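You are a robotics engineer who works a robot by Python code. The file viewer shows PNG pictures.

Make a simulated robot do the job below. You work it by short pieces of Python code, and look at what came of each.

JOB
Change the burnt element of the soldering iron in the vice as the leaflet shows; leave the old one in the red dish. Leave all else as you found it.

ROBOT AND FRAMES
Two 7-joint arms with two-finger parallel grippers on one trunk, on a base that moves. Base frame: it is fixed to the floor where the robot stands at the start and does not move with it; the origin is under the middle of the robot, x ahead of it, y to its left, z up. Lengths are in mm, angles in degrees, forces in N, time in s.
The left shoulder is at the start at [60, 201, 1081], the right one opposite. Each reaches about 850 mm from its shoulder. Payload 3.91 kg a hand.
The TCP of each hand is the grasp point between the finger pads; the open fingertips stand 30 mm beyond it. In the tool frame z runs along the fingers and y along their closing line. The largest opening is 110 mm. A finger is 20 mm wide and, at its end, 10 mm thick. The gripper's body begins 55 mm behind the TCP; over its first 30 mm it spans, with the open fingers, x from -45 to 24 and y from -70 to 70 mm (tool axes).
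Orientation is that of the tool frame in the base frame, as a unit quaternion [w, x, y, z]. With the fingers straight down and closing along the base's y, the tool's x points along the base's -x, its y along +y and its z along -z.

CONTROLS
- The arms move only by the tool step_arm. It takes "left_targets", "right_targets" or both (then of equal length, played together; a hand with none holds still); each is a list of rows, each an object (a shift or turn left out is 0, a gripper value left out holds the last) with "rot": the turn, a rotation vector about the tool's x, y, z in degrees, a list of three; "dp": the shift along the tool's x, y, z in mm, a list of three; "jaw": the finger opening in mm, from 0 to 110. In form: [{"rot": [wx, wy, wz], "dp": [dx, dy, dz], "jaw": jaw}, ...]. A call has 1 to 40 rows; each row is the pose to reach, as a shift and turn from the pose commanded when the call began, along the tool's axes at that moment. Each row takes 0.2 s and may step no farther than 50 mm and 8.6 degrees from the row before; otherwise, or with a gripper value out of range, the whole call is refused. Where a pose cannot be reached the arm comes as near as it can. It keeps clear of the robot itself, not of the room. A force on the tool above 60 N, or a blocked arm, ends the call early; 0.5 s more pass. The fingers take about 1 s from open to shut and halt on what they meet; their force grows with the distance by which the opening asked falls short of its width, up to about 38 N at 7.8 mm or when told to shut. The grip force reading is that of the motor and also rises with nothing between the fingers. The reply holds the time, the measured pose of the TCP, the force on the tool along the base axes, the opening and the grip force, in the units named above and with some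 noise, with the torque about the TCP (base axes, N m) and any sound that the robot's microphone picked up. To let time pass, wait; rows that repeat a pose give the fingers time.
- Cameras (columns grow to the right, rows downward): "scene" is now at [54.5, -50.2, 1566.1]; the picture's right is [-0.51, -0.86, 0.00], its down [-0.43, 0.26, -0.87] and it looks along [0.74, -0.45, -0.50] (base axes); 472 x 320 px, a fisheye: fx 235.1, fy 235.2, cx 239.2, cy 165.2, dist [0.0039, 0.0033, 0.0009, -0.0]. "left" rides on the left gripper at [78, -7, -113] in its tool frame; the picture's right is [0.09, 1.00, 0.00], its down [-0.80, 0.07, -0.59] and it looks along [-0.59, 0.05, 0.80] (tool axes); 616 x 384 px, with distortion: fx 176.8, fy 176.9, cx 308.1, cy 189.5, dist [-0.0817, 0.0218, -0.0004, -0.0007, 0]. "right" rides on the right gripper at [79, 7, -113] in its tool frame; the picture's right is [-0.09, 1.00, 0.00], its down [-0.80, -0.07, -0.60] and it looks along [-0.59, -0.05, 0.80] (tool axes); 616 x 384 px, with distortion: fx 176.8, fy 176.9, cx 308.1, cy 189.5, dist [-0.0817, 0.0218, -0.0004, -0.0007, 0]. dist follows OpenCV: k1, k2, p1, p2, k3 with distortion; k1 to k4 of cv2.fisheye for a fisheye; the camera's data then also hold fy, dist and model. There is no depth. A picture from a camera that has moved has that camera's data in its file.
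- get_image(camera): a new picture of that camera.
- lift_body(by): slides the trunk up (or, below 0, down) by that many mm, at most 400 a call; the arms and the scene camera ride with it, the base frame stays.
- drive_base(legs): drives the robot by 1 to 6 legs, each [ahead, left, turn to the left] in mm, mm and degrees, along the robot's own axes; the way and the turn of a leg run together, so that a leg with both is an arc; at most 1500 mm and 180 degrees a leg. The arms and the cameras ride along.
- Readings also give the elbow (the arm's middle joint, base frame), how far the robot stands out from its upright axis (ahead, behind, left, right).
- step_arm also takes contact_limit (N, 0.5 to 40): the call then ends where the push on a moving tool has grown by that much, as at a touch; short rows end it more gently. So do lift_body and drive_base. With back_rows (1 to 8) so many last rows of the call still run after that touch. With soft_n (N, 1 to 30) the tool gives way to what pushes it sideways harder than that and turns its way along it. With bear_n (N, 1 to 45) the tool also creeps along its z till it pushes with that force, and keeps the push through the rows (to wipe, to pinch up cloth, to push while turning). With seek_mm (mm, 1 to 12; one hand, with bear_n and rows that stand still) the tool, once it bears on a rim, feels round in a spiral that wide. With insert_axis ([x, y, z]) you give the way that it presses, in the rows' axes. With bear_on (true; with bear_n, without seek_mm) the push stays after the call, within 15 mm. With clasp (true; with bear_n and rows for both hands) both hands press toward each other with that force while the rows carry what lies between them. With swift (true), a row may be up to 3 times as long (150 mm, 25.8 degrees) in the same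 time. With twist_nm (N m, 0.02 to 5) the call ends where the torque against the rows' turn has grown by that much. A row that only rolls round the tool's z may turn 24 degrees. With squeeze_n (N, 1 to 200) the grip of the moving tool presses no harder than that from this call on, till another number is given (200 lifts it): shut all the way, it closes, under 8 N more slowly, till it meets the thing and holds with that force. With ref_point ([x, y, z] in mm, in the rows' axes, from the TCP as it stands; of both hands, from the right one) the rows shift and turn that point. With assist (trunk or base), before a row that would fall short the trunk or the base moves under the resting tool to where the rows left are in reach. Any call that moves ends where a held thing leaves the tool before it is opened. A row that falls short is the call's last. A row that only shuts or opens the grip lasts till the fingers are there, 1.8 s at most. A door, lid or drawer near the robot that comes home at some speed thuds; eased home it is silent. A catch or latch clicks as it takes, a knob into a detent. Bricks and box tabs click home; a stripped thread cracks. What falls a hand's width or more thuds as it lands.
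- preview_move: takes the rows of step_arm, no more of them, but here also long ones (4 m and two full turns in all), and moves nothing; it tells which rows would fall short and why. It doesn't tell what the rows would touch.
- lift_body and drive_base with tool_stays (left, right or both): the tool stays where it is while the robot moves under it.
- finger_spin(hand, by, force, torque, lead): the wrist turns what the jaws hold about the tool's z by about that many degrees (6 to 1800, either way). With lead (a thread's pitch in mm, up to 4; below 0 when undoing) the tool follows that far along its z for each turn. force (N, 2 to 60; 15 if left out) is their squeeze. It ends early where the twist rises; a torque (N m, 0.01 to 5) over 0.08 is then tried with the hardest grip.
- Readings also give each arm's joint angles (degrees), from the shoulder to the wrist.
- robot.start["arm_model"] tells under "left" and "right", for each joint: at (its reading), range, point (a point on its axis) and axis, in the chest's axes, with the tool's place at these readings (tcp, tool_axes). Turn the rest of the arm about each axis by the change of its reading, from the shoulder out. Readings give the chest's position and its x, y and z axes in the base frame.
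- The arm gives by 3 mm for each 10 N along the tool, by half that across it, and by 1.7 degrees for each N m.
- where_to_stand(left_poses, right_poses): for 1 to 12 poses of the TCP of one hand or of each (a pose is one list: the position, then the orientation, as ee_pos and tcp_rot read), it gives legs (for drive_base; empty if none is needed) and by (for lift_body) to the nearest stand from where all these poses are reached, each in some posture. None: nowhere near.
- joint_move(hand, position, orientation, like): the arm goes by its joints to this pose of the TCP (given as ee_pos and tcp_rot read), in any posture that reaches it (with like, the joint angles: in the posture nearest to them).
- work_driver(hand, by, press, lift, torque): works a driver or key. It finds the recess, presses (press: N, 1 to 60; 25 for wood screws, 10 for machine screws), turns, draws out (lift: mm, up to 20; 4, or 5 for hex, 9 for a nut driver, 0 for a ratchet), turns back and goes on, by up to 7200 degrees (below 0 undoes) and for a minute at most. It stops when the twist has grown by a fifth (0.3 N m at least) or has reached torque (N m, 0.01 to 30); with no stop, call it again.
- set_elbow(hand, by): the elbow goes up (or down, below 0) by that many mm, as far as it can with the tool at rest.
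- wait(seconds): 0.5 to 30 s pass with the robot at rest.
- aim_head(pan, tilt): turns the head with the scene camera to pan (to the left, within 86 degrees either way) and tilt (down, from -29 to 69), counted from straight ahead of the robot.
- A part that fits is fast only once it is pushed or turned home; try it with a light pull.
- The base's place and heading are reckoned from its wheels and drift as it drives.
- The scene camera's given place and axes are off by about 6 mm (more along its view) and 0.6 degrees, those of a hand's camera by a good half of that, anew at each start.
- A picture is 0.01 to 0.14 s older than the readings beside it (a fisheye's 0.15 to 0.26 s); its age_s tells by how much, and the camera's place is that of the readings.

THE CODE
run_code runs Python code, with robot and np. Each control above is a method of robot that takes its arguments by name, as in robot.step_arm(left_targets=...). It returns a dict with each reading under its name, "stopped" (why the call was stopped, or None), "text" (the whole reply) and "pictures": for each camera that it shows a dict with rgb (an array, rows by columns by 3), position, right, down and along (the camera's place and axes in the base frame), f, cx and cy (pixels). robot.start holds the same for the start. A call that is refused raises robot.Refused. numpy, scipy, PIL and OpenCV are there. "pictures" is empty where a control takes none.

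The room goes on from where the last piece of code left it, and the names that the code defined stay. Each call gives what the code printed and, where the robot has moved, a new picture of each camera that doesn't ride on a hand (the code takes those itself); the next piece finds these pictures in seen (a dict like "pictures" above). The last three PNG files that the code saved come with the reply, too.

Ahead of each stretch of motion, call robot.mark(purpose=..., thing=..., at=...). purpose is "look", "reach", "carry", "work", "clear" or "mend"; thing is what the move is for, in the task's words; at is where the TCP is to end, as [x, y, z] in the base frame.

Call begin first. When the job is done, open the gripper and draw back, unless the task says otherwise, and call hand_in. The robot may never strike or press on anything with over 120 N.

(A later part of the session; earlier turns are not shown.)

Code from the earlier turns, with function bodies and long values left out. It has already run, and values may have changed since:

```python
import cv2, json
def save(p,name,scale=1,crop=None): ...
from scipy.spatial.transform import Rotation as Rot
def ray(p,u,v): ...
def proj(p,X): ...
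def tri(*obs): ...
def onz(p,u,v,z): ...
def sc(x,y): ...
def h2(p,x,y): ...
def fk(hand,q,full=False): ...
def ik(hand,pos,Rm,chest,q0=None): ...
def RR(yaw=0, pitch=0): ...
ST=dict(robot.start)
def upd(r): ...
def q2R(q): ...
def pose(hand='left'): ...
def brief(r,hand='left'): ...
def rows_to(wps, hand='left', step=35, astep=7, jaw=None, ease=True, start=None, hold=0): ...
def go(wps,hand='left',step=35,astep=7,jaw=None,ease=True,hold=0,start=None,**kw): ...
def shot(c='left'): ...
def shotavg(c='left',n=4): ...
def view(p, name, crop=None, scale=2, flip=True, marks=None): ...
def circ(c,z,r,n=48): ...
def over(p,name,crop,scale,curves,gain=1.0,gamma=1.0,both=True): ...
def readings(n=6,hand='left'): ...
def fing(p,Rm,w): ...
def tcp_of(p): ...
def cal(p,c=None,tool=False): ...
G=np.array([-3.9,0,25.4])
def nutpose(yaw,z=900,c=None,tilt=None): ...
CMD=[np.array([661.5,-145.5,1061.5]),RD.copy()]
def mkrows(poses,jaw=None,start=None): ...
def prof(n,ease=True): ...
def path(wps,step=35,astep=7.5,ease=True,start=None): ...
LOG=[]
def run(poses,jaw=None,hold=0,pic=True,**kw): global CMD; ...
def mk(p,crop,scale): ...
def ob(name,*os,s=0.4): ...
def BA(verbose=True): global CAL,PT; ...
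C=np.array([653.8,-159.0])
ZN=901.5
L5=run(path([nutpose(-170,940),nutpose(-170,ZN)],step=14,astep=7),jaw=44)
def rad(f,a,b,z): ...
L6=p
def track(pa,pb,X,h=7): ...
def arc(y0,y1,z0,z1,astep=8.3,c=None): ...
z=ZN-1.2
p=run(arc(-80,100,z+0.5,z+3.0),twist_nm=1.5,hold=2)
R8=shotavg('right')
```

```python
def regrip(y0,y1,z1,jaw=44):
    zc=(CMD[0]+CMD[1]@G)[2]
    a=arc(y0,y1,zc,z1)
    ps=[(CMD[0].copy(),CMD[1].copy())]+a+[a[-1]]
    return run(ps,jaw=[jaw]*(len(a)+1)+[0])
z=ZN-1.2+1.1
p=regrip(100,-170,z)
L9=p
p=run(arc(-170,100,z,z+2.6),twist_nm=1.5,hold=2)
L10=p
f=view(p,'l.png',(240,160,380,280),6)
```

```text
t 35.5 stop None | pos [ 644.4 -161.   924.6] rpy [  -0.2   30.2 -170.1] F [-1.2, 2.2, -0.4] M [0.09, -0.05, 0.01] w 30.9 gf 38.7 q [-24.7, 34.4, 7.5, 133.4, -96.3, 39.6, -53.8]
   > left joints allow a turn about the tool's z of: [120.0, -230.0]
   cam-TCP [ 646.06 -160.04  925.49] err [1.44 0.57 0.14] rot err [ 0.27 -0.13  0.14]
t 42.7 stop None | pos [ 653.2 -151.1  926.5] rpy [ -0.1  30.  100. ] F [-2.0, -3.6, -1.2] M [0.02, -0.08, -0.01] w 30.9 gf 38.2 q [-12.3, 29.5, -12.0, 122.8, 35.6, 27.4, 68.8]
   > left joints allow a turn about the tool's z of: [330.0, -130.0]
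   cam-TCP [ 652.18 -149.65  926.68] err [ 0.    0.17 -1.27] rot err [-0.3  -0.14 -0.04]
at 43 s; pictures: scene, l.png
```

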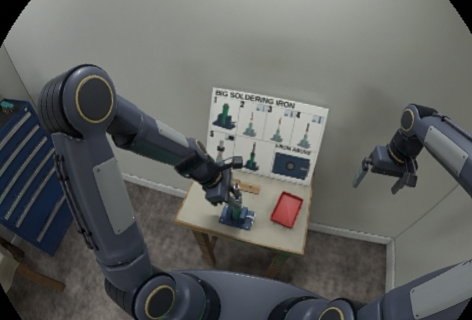

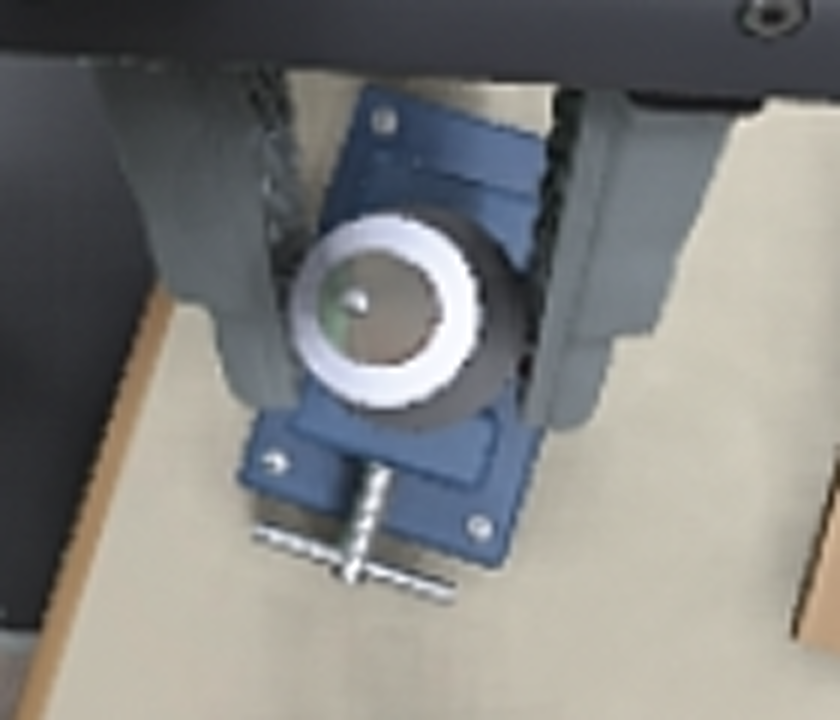

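```python
def zcur(): return (CMD[0]+CMD[1]@G)[2]
z0=zcur();print(z0)
p=run([nutpose(100,z0+d) for d in(1,2,3,4)],hold=2,contact_limit=10)
f=view(p,'l.png',(240,160,380,280),6)
```

```text
904.0
t 44.0 stop stopped in row 4 (left hand): the force on the tool changed by as much as was asked; the commanded pose now lies on the row's line, as far along as the tool got | pos [ 653.2 -151.1  926.5] rpy [ -0.1  30.  100. ] F [-1.0, -1.1, 0.8] M [0.0, -0.04, -0.04] w 30.9 gf 38.0 q [-12.5, 29.6, -12.1, 122.8, 35.6, 27.3, 69.0]
   > left joints allow a turn about the tool's z of: [330.0, -130.0]
   > stopped in row 4 (left hand): the force on the tool changed by as much as was asked; the commanded pose now lies on the row's line, as far along as the tool got
   CMD reset to measured
   cam-TCP [ 652.13 -149.62  926.69] err [0. 0. 0.] rot err [0. 0. 0.]
at 44 s; pictures: scene, l.png
```

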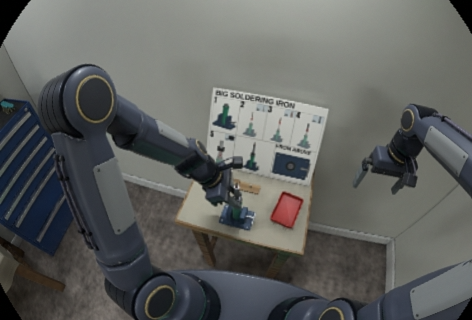

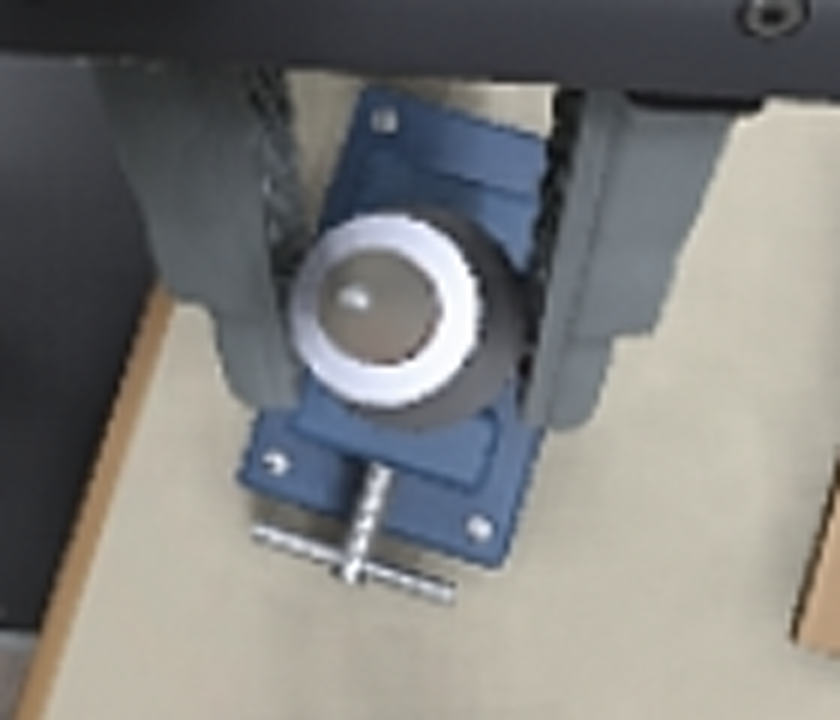

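```python
CMD=list(nutpose(100,903.3))
import re
def run(poses,jaw=None,hold=0,**kw):
    global CMD
    poses=list(poses)+[poses[-1]]*hold
    if jaw is not None and hasattr(jaw,'__len__'): jaw=list(jaw)+[jaw[-1]]*(len(poses)-len(jaw))
    rows=mkrows(poses,jaw);old=CMD
    r=upd(robot.step_arm(left_targets=rows,**kw));brief(r)
    p=shotavg();T,Rm=tcp_of(p)
    Tm=(T+np.array(r['left_ee_pos']))/2
    if r['stopped'] is None and not any(k in kw for k in('bear_n','soft_n')):
        CMD=[np.array(poses[-1][0],float),poses[-1][1]]
    elif r['stopped'] and 'row\'s line' in r['stopped']:
        seq=[tuple(old)]+poses;best=None
        for a,b in zip(seq[:-1],seq[1:]):
            dr=Rot.from_matrix(a[1].T@b[1]).as_rotvec()
            for t in np.linspace(0,1,41):
                q=a[0]+(b[0]-a[0])*t;Rq=a[1]@Rot.from_rotvec(dr*t).as_matrix()
                e=np.sum((q-Tm)**2)+np.sum((100*Rot.from_matrix(Rq.T@Rm).as_rotvec())**2)
                if best is None or e<best[0]: best=(e,q,Rq)
        CMD=[best[1],best[2]];print('   CMD on line',best[1].round(2))
    else:
        CMD=[Tm.copy(),Rm.copy()];print('   CMD reset to measured')
    print('   cam-TCP',T.round(2),'err',(T-CMD[0]).round(2),'read err',(np.array(r['left_ee_pos'])-CMD[0]).round(2),'rot err',np.degrees(Rot.from_matrix(Rm@CMD[1].T).as_rotvec()).round(2))
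    LOG.append((CMD[0].copy(),CMD[1].copy(),T,Rm,np.array(r['left_wrist_force'])))
    p['w']=r['left_grip_width'];p['r']=r;p['cmd']=(CMD[0].copy(),CMD[1].copy())
    return p
z=902.8
p=regrip(100,-170,z)
L11=p
p=run(arc(-170,100,z,z+4.0),twist_nm=1.5,hold=2)
L12=p
f=view(p,'l.png',(240,160,380,280),6)
```

```text
t 52.7 stop None | pos [ 644.7 -161.4  926.3] rpy [  -0.3   29.9 -170.5] F [1.2, -0.9, 2.5] M [0.06, -0.04, -0.02] w 30.9 gf 37.7 q [-25.1, 34.0, 7.1, 133.5, -95.4, 39.2, -54.9]
   > left joints allow a turn about the tool's z of: [120.0, -230.0]
   cam-TCP [ 644.12 -160.03  925.93] err [-0.49  0.59 -0.81] read err [ 0.08 -0.78 -0.45] rot err [ 0.38  0.2  -0.14]
t 60.0 stop None | pos [ 651.9 -150.1  928.8] rpy [ -0.1  29.9 100. ] F [-2.3, 3.0, -5.8] M [0.03, -0.1, -0.04] w 30.9 gf 37.9 q [-13.1, 29.3, -12.7, 122.8, 35.1, 27.5, 69.5]
   > left joints allow a turn about the tool's z of: [330.0, -130.0]
   cam-TCP [ 652.05 -149.68  927.83] err [-0.13  0.14 -2.92] read err [-0.28 -0.28 -1.95] rot err [ 0.1  -0.25 -0.1 ]
at 60 s; pictures: scene, l.png
```

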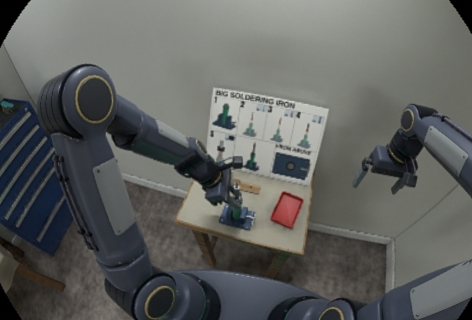

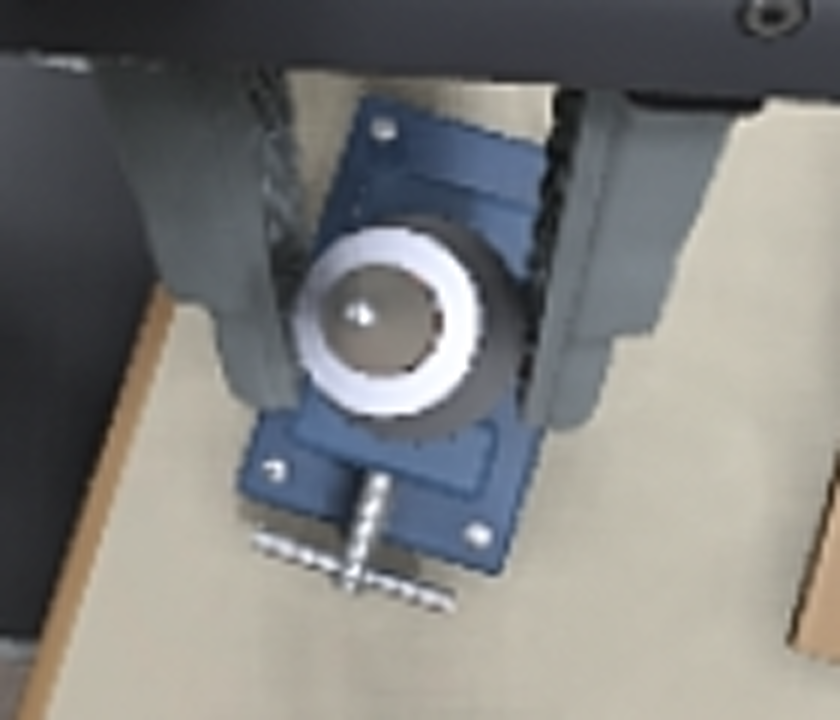

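```python
z=904.3
p=regrip(100,-170,z)
L13=p
p=run(arc(-170,100,z,z+4.2),twist_nm=1.5,hold=2)
L14=p
f=view(p,'l.png',(240,160,380,280),6)
R14=shotavg('right');_=view(R14,'r.png',(20,260,140,330),10)
```

```text
t 69.5 stop None | pos [ 644.8 -162.   929.6] rpy [  -0.2   30.  -170.2] F [0.8, 0.2, 2.4] M [-0.01, -0.01, -0.03] w 30.9 gf 37.6 q [-24.9, 33.6, 7.4, 133.4, -94.9, 39.2, -55.5]
   > left joints allow a turn about the tool's z of: [110.0, -230.0]
   cam-TCP [ 645.56 -159.68  928.83] err [0.94 0.94 0.59] read err [ 0.18 -1.38  1.35] rot err [ 0.19  0.07 -0.09]
t 76.8 stop None | pos [ 652.4 -150.8  931.3] rpy [-0.1 30.  99.8] F [-2.1, -1.6, -4.7] M [0.04, -0.05, 0.0] w 30.9 gf 38.0 q [-13.8, 29.0, -13.4, 122.7, 35.5, 28.2, 69.3]
   > left joints allow a turn about the tool's z of: [330.0, -130.0]
   cam-TCP [ 652.09 -149.17  929.91] err [-0.09  0.65 -2.54] read err [ 0.22 -0.98 -1.15] rot err [-0.1  -0.14 -0.07]
at 77 s; pictures: scene, l.png, r.png
```

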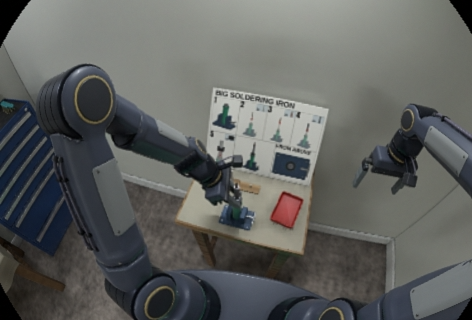

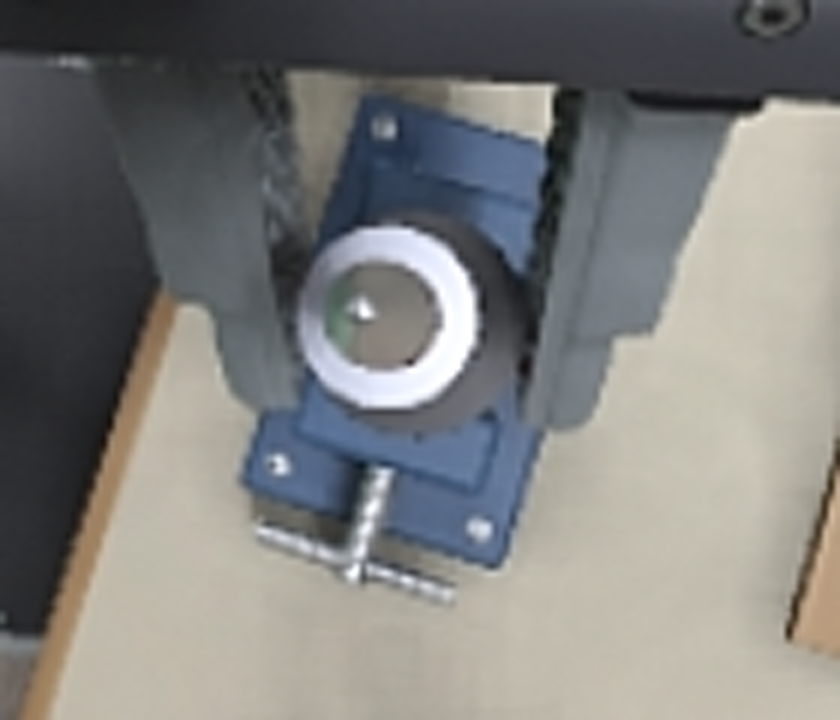

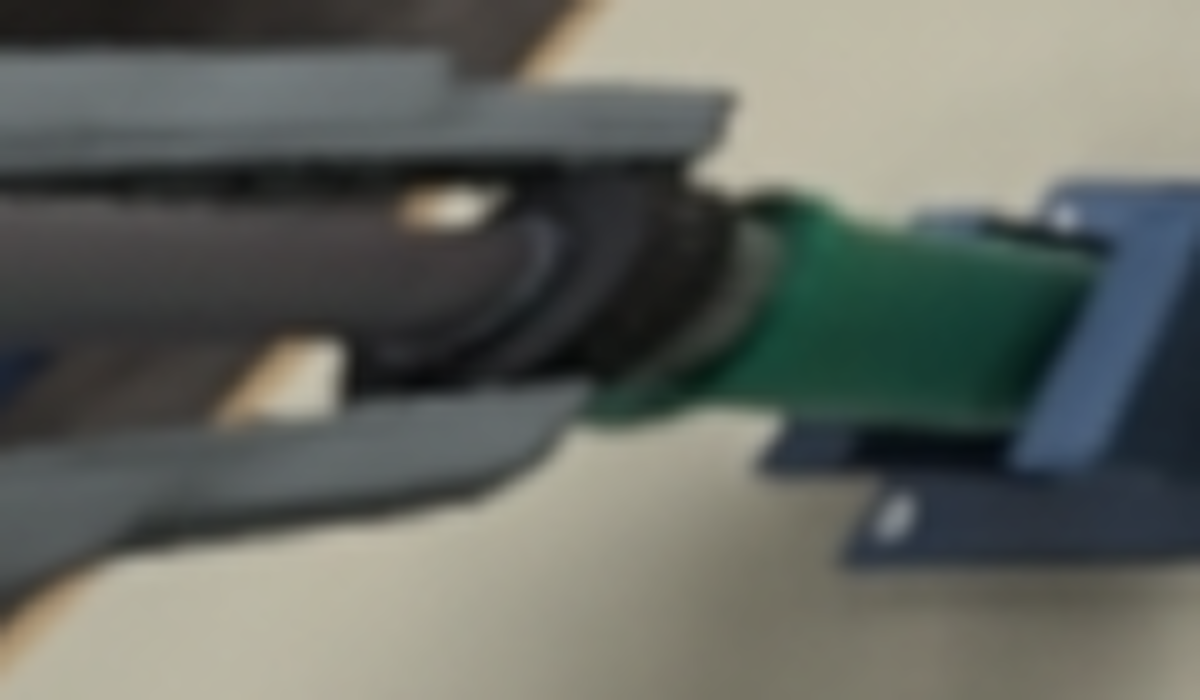

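```python
z=906.0
p=regrip(100,-170,z)
L15=p
p=run(arc(-170,100,z,z+4.5),twist_nm=1.5,hold=2)
L16=p
f=view(p,'l.png',(240,160,380,280),6)
R16=shotavg('right');_=view(R16,'r.png',(20,260,140,330),10)
```

```text
t 86.7 stop None | pos [ 643.8 -160.6  929.3] rpy [ 1.0e-01  3.0e+01 -1.7e+02] F [1.0, -1.6, 2.1] M [0.0, -0.05, 0.0] w 30.9 gf 37.9 q [-24.9, 33.4, 7.1, 133.5, -95.3, 38.8, -55.2]
   > left joints allow a turn about the tool's z of: [110.0, -230.0]
   cam-TCP [ 645.87 -159.47  930.76] err [1.26 1.15 0.81] read err [-0.82  0.02 -0.65] rot err [-0.14 -0.07 -0.09]
t 93.9 stop None | pos [ 651.6 -151.   933.6] rpy [-0.4 30.  99.9] F [-0.1, 0.6, 0.2] M [0.0, 0.01, 0.01] w 30.9 gf 37.6 q [-15.5, 28.5, -15.1, 122.7, 35.8, 28.7, 69.6]
   > left joints allow a turn about the tool's z of: [330.0, -130.0]
   > heard: pop
   cam-TCP [ 652.13 -149.66  934.03] err [-0.05  0.16 -0.41] read err [-0.58 -1.18 -0.85] rot err [ 0.21 -0.38  0.15]
at 94 s; pictures: scene, l.png, r.png
```

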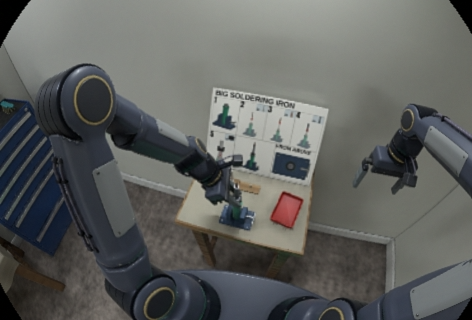

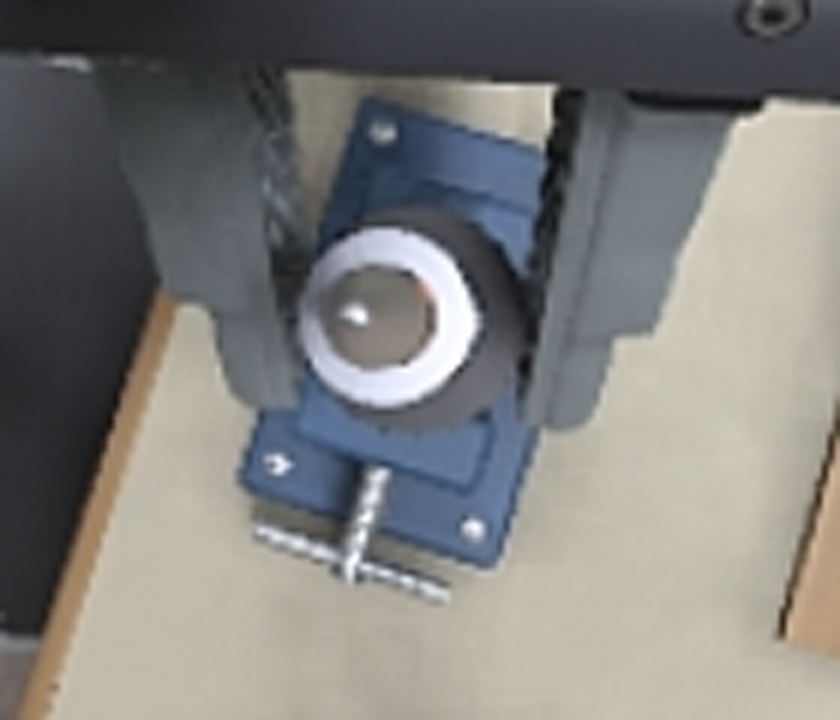

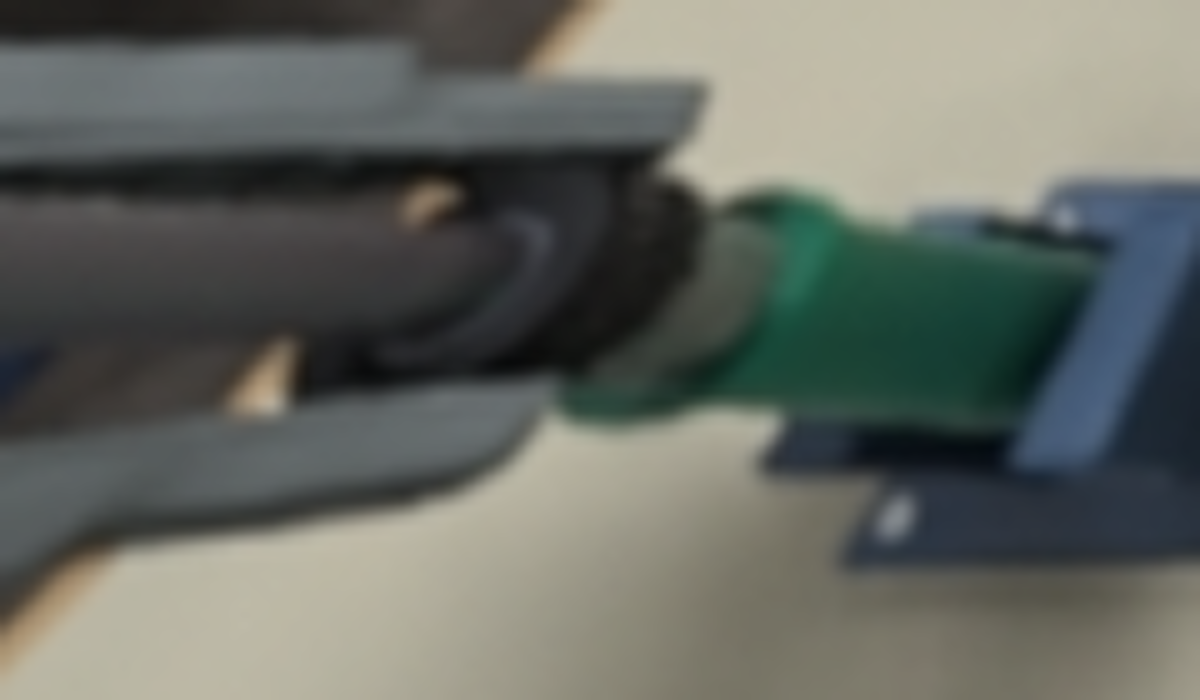

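```python
NUTXY=np.array([668.,-35.])
qq=ST['left_joint angles']
for ps in[nutpose(100,1025),nutpose(100,1000,NUTXY),nutpose(100,900,NUTXY),nutpose(100,785,NUTXY),nutpose(70,785,NUTXY)]:
    qq,e=ik('left',*ps,np.array(ST['chest position']),qq);print(ps[0].round(),qq,e)
robot.mark(purpose='carry',thing='nut of the soldering iron',at=nutpose(100,785,NUTXY)[0].round().tolist())
z0=zcur()
p=run([nutpose(100,z0+d) for d in(3,7,12,17,22,27)],contact_limit=6)
L17=p
f=view(p,'l.png',(240,160,380,280),6)
R17=shotavg('right');_=view(R17,'r.png',(0,260,140,330),10)
```

```text
[ 652. -150. 1049.] [-26.  13. -19. 116.  18.  47.  95.] 0.0
[ 666.  -26. 1024.] [ -9.  14. -25. 111.  20.  55.  72.] 0.0
[666. -26. 924.] [  2.  27. -20. 115.  30.  42.  56.] 0.0
[666. -26. 809.] [ 18.  45.  -8. 113.  39.  27.  40.] 0.0
[671. -26. 809.] [ 11.  50. -13. 101.  21.  44.  35.] 0.0
t 95.5 stop None | pos [ 651.7 -149.4  961.2] rpy [-0.4 30.  99.9] F [-0.4, -0.1, 0.7] M [0.02, -0.01, 0.0] w 30.9 gf 37.6 q [-19.8, 24.4, -18.2, 122.1, 31.7, 32.9, 75.4]
   > left joints allow a turn about the tool's z of: [330.0, -130.0]
   cam-TCP [ 652.5  -148.45  960.42] err [ 0.32  1.37 -1.02] read err [-0.48  0.42 -0.25] rot err [ 0.08 -0.28  0.03]
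at 96 s; pictures: scene, l.png, r.png
```

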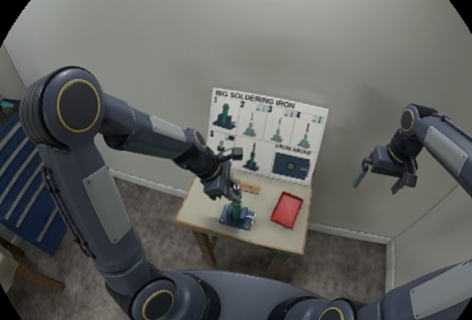

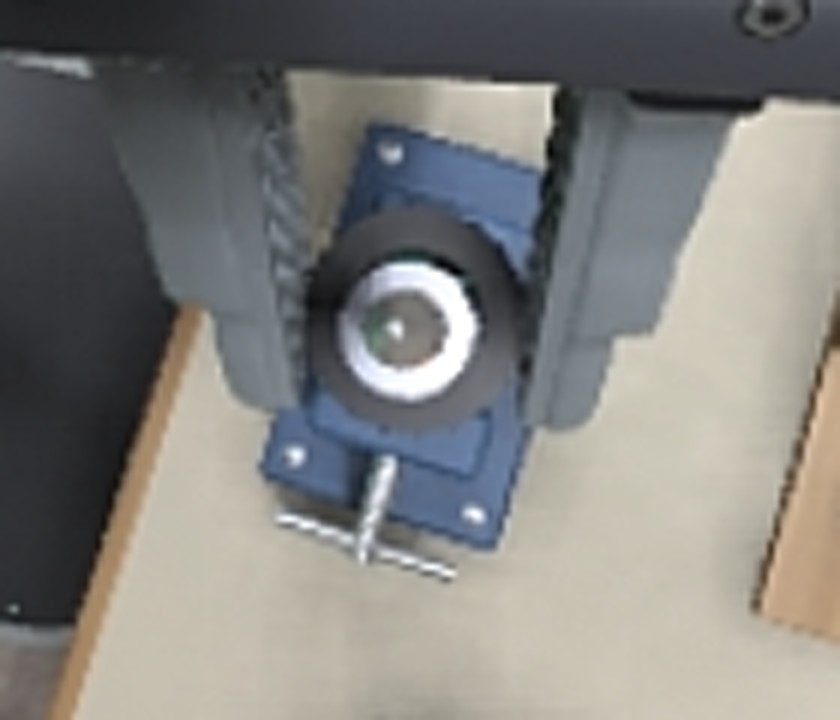

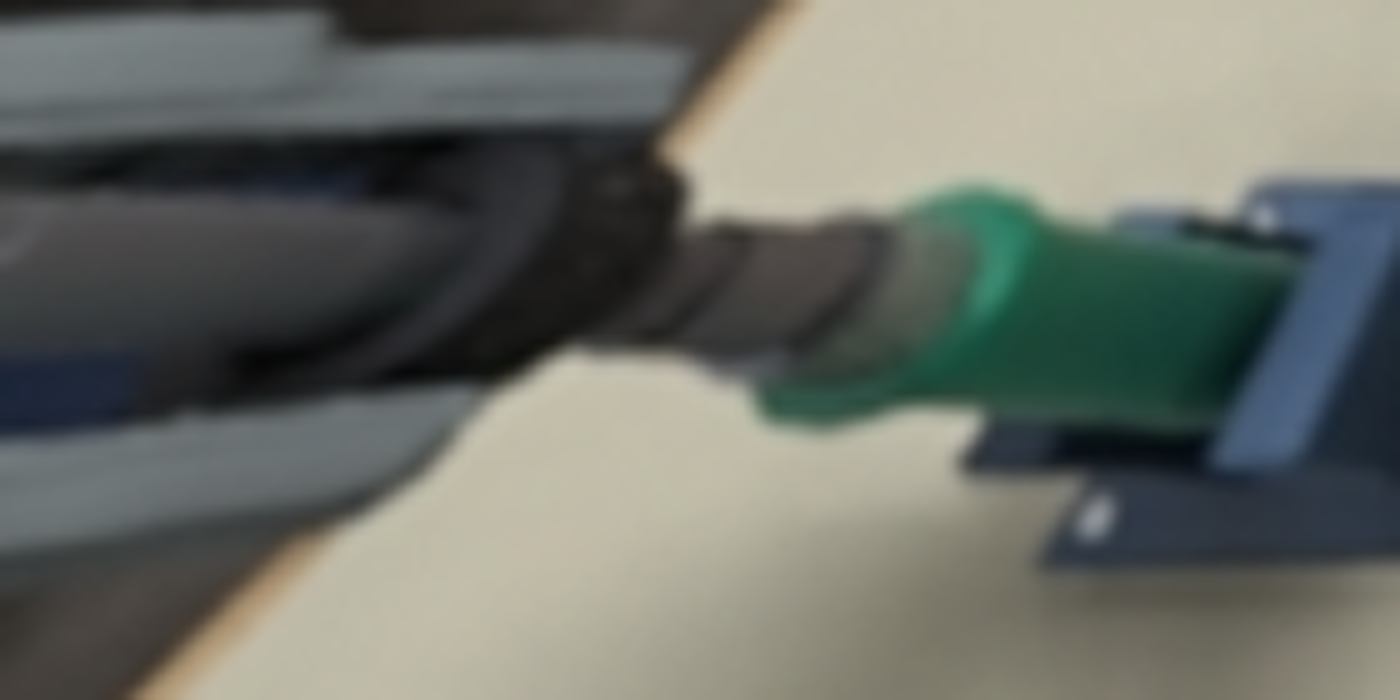

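```python
mid=C+(NUTXY-C)*0.25
ps=path([nutpose(100,985),nutpose(100,1020),nutpose(100,1028,mid),nutpose(100,990,C+(NUTXY-C)*0.8),nutpose(100,930,NUTXY),nutpose(100,795,NUTXY)],step=[14,18,25,35,35,35])
p=run(ps)
L18=p
f=view(p,'l.png')
p=run([nutpose(100,z,NUTXY) for z in np.arange(793,775,-1.5)],contact_limit=4)
L19=p;print(zcur())
f=view(p,'l2.png',(240,160,380,280),6)
```

```text
t 99.2 stop None | pos [666.5 -25.7 817.4] rpy [-0.1 30.1 99.9] F [-0.8, -1.0, -0.6] M [-0.03, -0.02, 0.01] w 30.9 gf 38.4 q [11.5, 43.9, -14.9, 113.4, 44.7, 30.6, 35.9]
   > left joints allow a turn about the tool's z of: [300.0, -150.0]
   cam-TCP [666.04 -23.9  818.83] err [-0.34  1.92 -0.12] read err [ 0.12  0.12 -1.55] rot err [-0.02 -0.13  0.13]
t 101.0 stop stopped in row 7 (left hand): the force on the tool changed by as much as was asked; the commanded pose now lies on the row's line, as far along as the tool got | pos [664.6 -26.1 810.5] rpy [-0.1 30.1 99.9] F [0.5, -0.7, -0.4] M [0.0, 0.05, 0.01] w 30.9 gf 37.7 q [12.5, 45.1, -14.1, 113.1, 45.3, 29.7, 34.8]
   > left joints allow a turn about the tool's z of: [300.0, -150.0]
   > stopped in row 7 (left hand): the force on the tool changed by as much as was asked; the commanded pose now lies on the row's line, as far along as the tool got
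   CMD on line [666.38 -25.82 810.87]
   cam-TCP [664.83 -23.85 811.25] err [-1.55  1.97  0.38] read err [-1.78 -0.28 -0.37] rot err [ 0.11 -0.12 -0.06]
786.925
at 101 s; pictures: scene, l.png, l2.png
```

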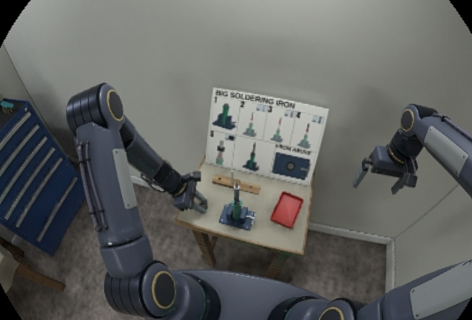

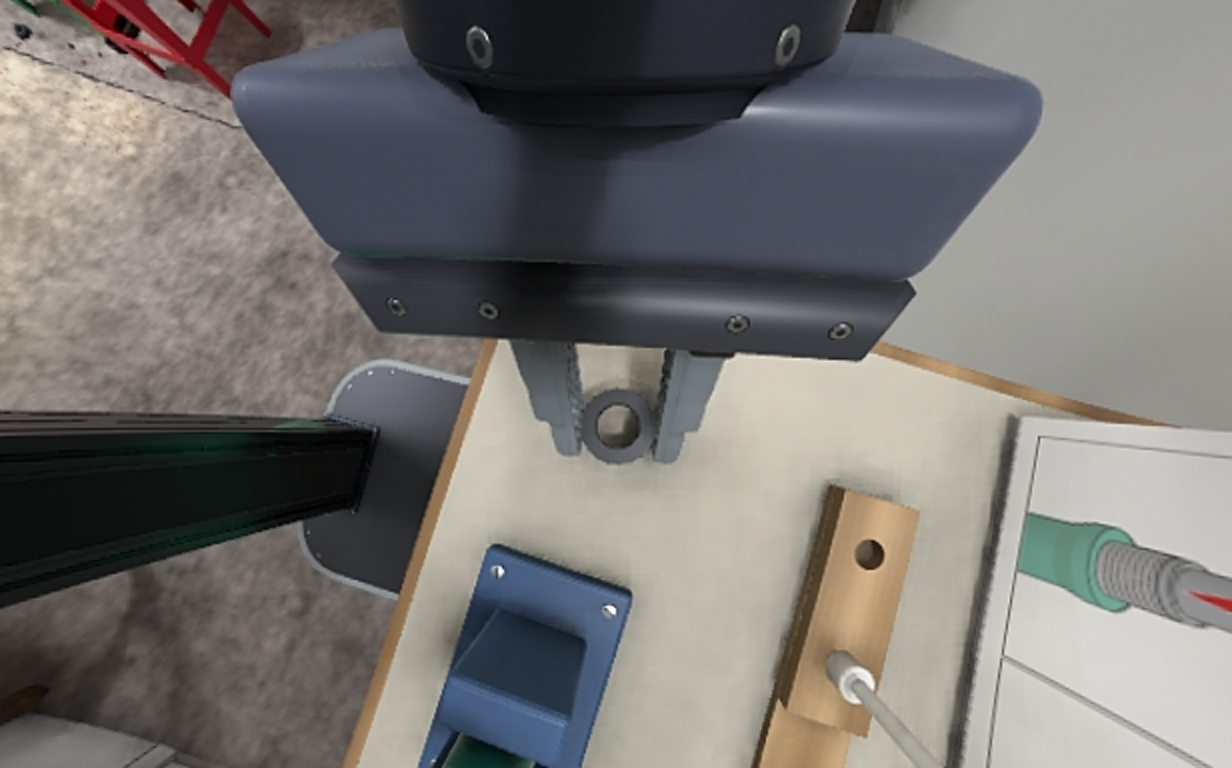

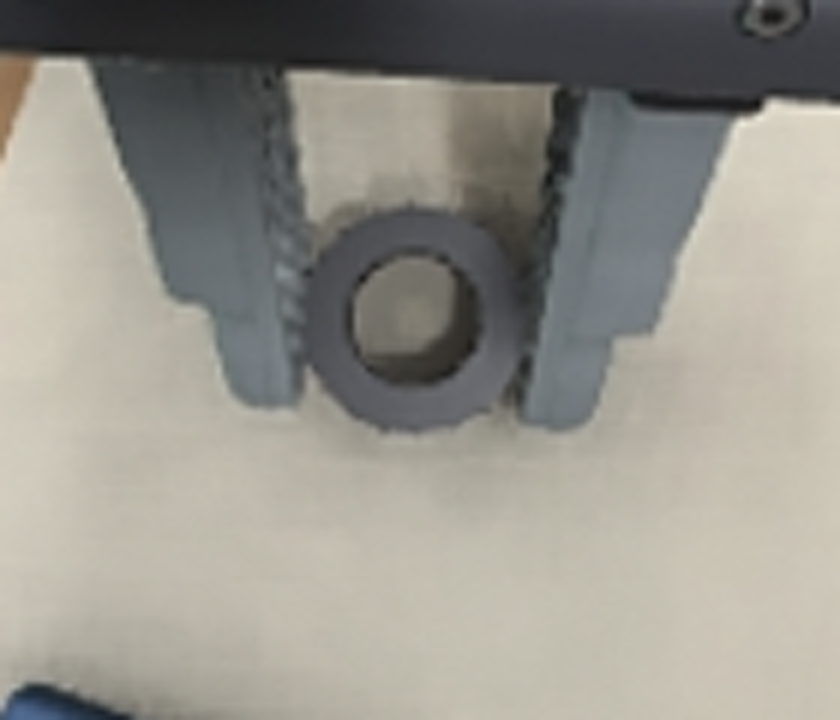

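```python
NUTSET=(CMD[0].copy(),CMD[1].copy())
robot.mark(purpose='clear',thing='nut of the soldering iron',at=nutpose(100,815,NUTXY)[0].round().tolist())
p=run([tuple(CMD)],jaw=44)
L20=p
YU=90;RU=RR(YU)
def up(c,z): return (np.array([c[0],c[1],z],float),RU)
robot.mark(purpose='reach',thing='sleeve of the soldering iron',at=[654,-159,970])
ps=path([nutpose(100,825,NUTXY),((662,-45,935),RR(95,-15)),((654,-100,982),RU),up(C,970)],step=[20,35,30,22])
p=run(ps,jaw=[44]*5+[36])
L21=p
f=view(p,'l.png')
cur=[circ(C,978.4,7.5),circ(C,1002.5,1,8),circ(C,900,11.5),circ(C,890,17)]
g21=over(cal(p),'a.png',(286,165,336,270),10,cur,gamma=0.7)
h19=view(L19,'b.png',(380,230,500,384),8)
```

```text
t 101.8 stop None | pos [664.5 -26.2 810.3] rpy [-0.  30.1 99.8] F [-0.1, 0.3, 2.1] M [-0.01, -0.04, 0.02] w 43.6 gf 0.0 q [12.5, 45.2, -14.1, 113.1, 45.3, 29.7, 34.9]
   > left joints allow a turn about the tool's z of: [300.0, -150.0]
   cam-TCP [664.79 -23.97 811.06] err [-1.59  1.85  0.19] read err [-1.88 -0.38 -0.57] rot err [ 0.11 -0.06 -0.06]
t 104.5 stop None | pos [ 654.  -160.9  969.4] rpy [ 0.1  0.1 89.9] F [0.4, 0.4, -0.5] M [-0.01, -0.03, -0.02] w 35.9 gf 0.0 q [-56.1, 37.0, -43.1, 112.4, 7.5, 45.6, 101.7]
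   > left joints allow a turn about the tool's z of: [330.0, -120.0]
   cam-TCP [ 654.64 -159.77  968.61] err [ 0.84 -0.77 -1.39] read err [ 0.2 -1.9 -0.6] rot err [-0.14  0.   -0.11]
at 105 s; pictures: scene, l.png, a.png, b.png
```

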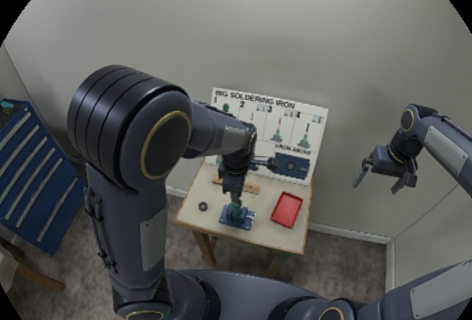

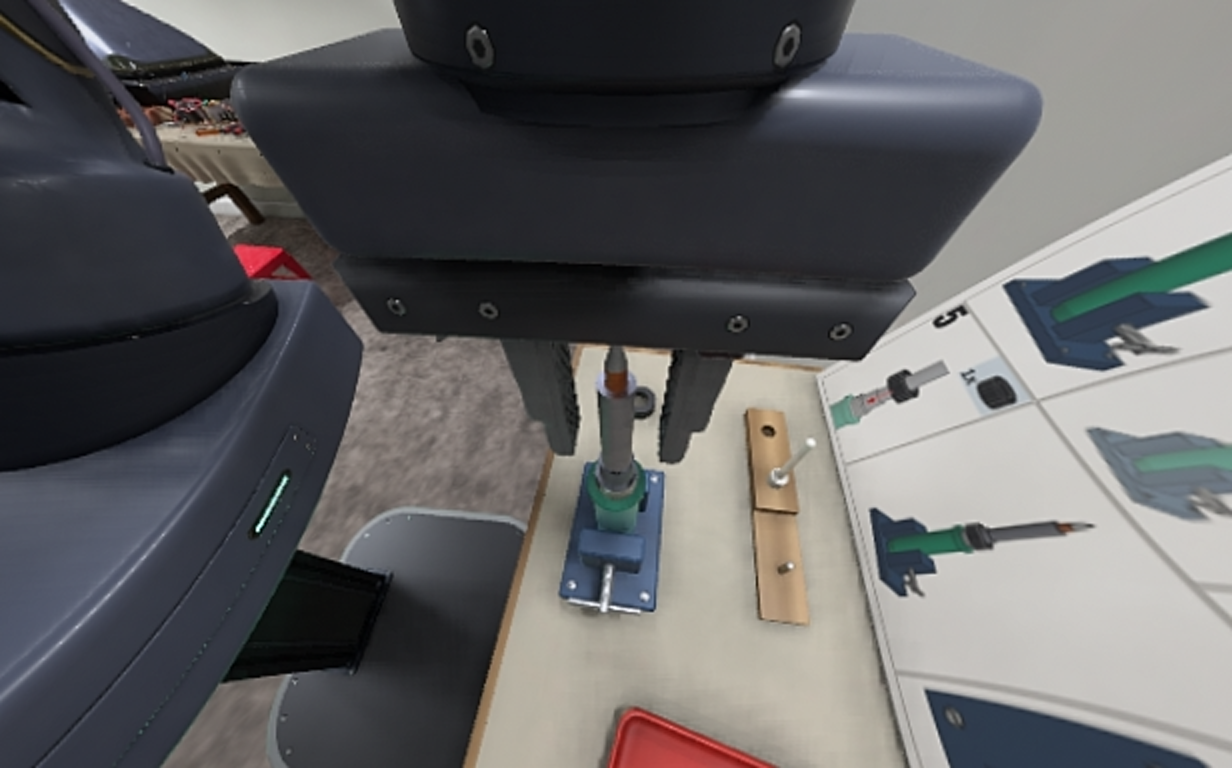

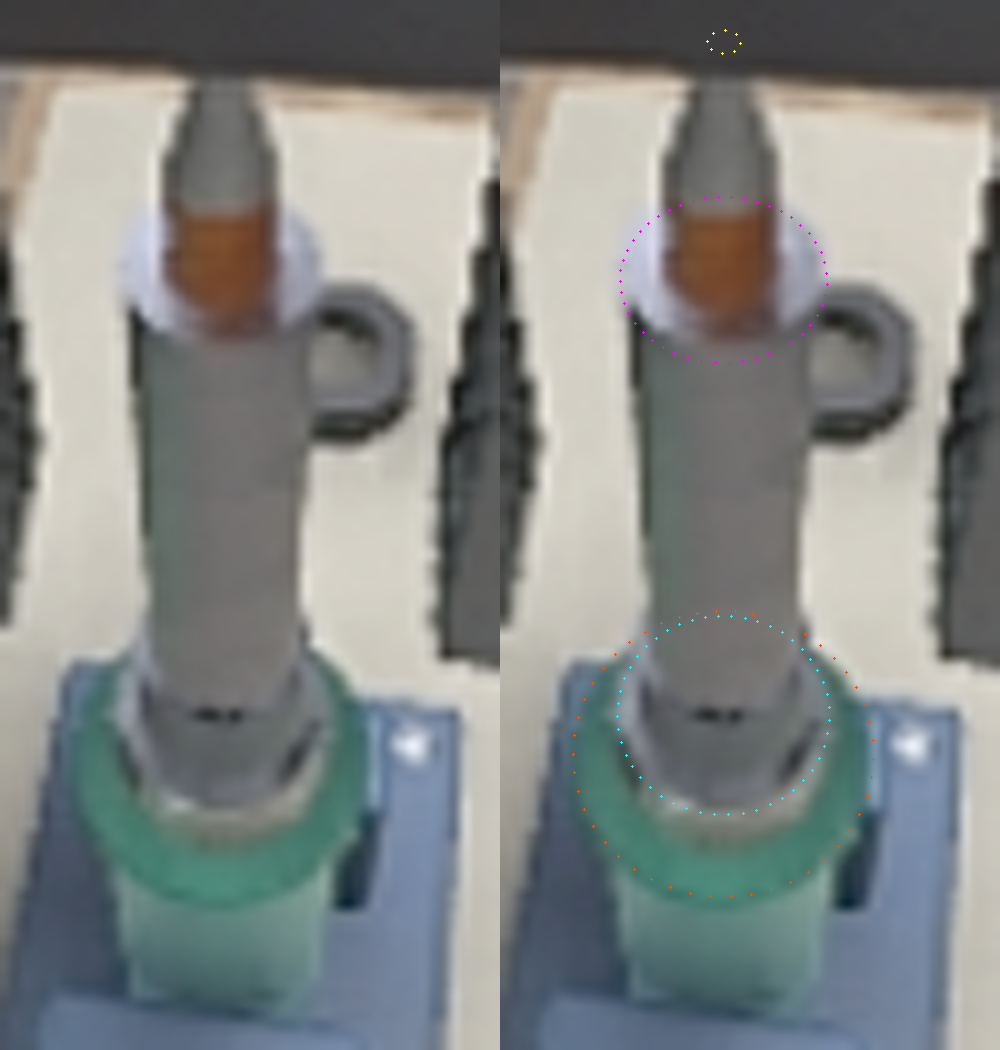

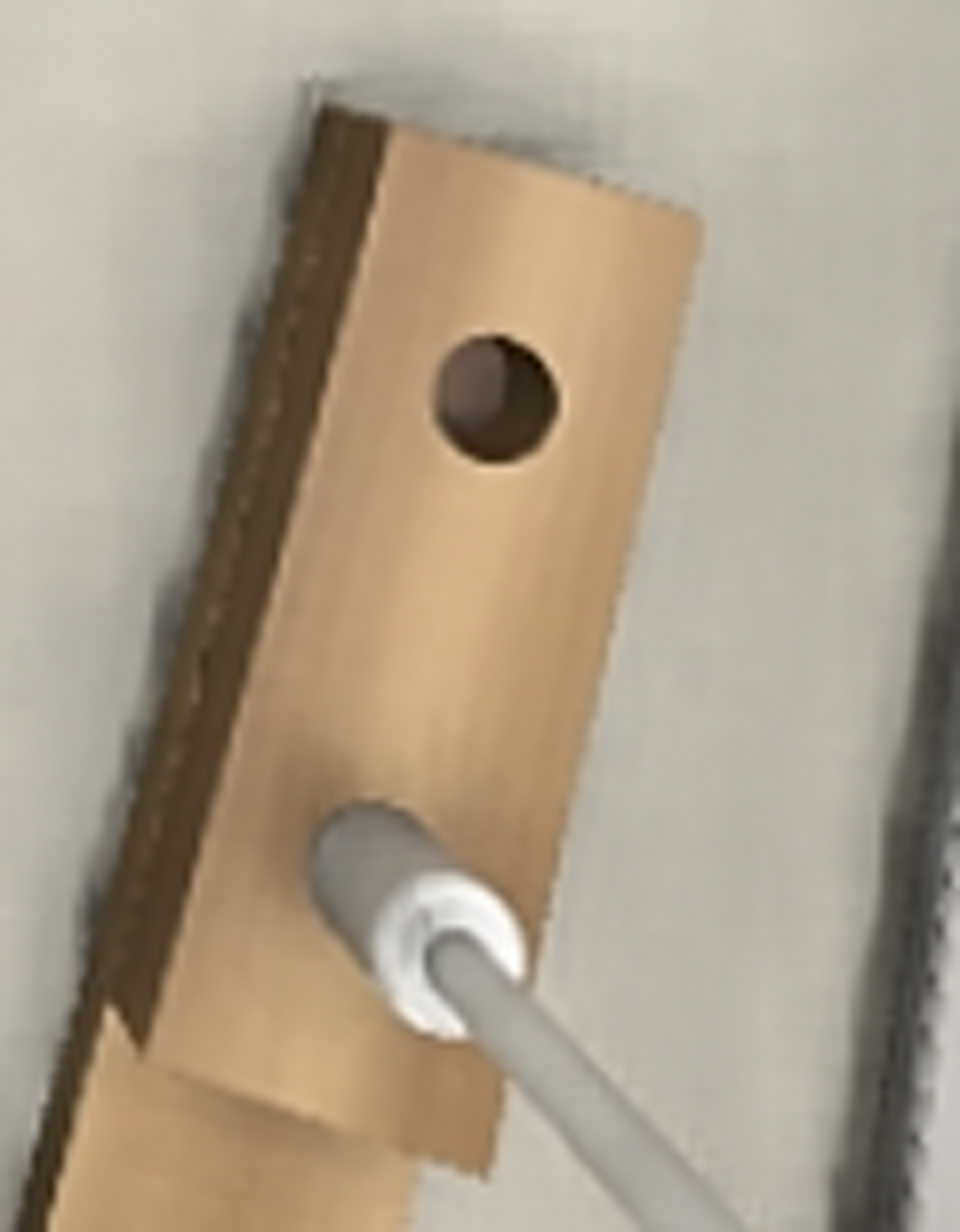

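```python
h21=view(L21,'a.png',(275,195,415,320),9)
k19=view(L19,'b.png',(230,260,330,330),10)
robot.mark(purpose='carry',thing='sleeve of the soldering iron',at=[783,-181,857])
p=run([tuple(CMD)],jaw=0,squeeze_n=20)
L22=p
p=run([up(C,z) for z in(973,978,983,988,993,998,1003)],contact_limit=8)
L23=p
_=view(p,'l.png',(270,165,350,280),9)
```

```text
t 106.4 stop None | pos [ 653.5 -160.1  968.6] rpy [-0.1 -0.2 89.8] F [0.6, 0.3, 0.2] M [0.02, 0.04, -0.02] w 13.9 gf 18.5 q [-56.5, 37.0, -43.3, 112.5, 7.3, 45.6, 101.9]
   > left joints allow a turn about the tool's z of: [330.0, -120.0]
   cam-TCP [ 655.01 -158.46  969.39] err [ 1.21  0.54 -0.61] read err [-0.3 -1.1 -1.4] rot err [ 0.21  0.04 -0.21]
t 108.2 stop None | pos [ 654.1 -158.6 1003.7] rpy [ 0.  -0.2 89.8] F [0.5, 0.0, -0.2] M [0.0, 0.01, 0.0] w 13.9 gf 18.4 q [-59.8, 33.2, -45.7, 110.3, 5.0, 51.7, 103.8]
   > left joints allow a turn about the tool's z of: [340.0, -120.0]
   cam-TCP [ 654.71 -157.87 1003.78] err [0.91 1.13 0.78] read err [0.3 0.4 0.7] rot err [ 0.21 -0.1  -0.16]
at 108 s; pictures: scene, a.png, b.png, l.png
```

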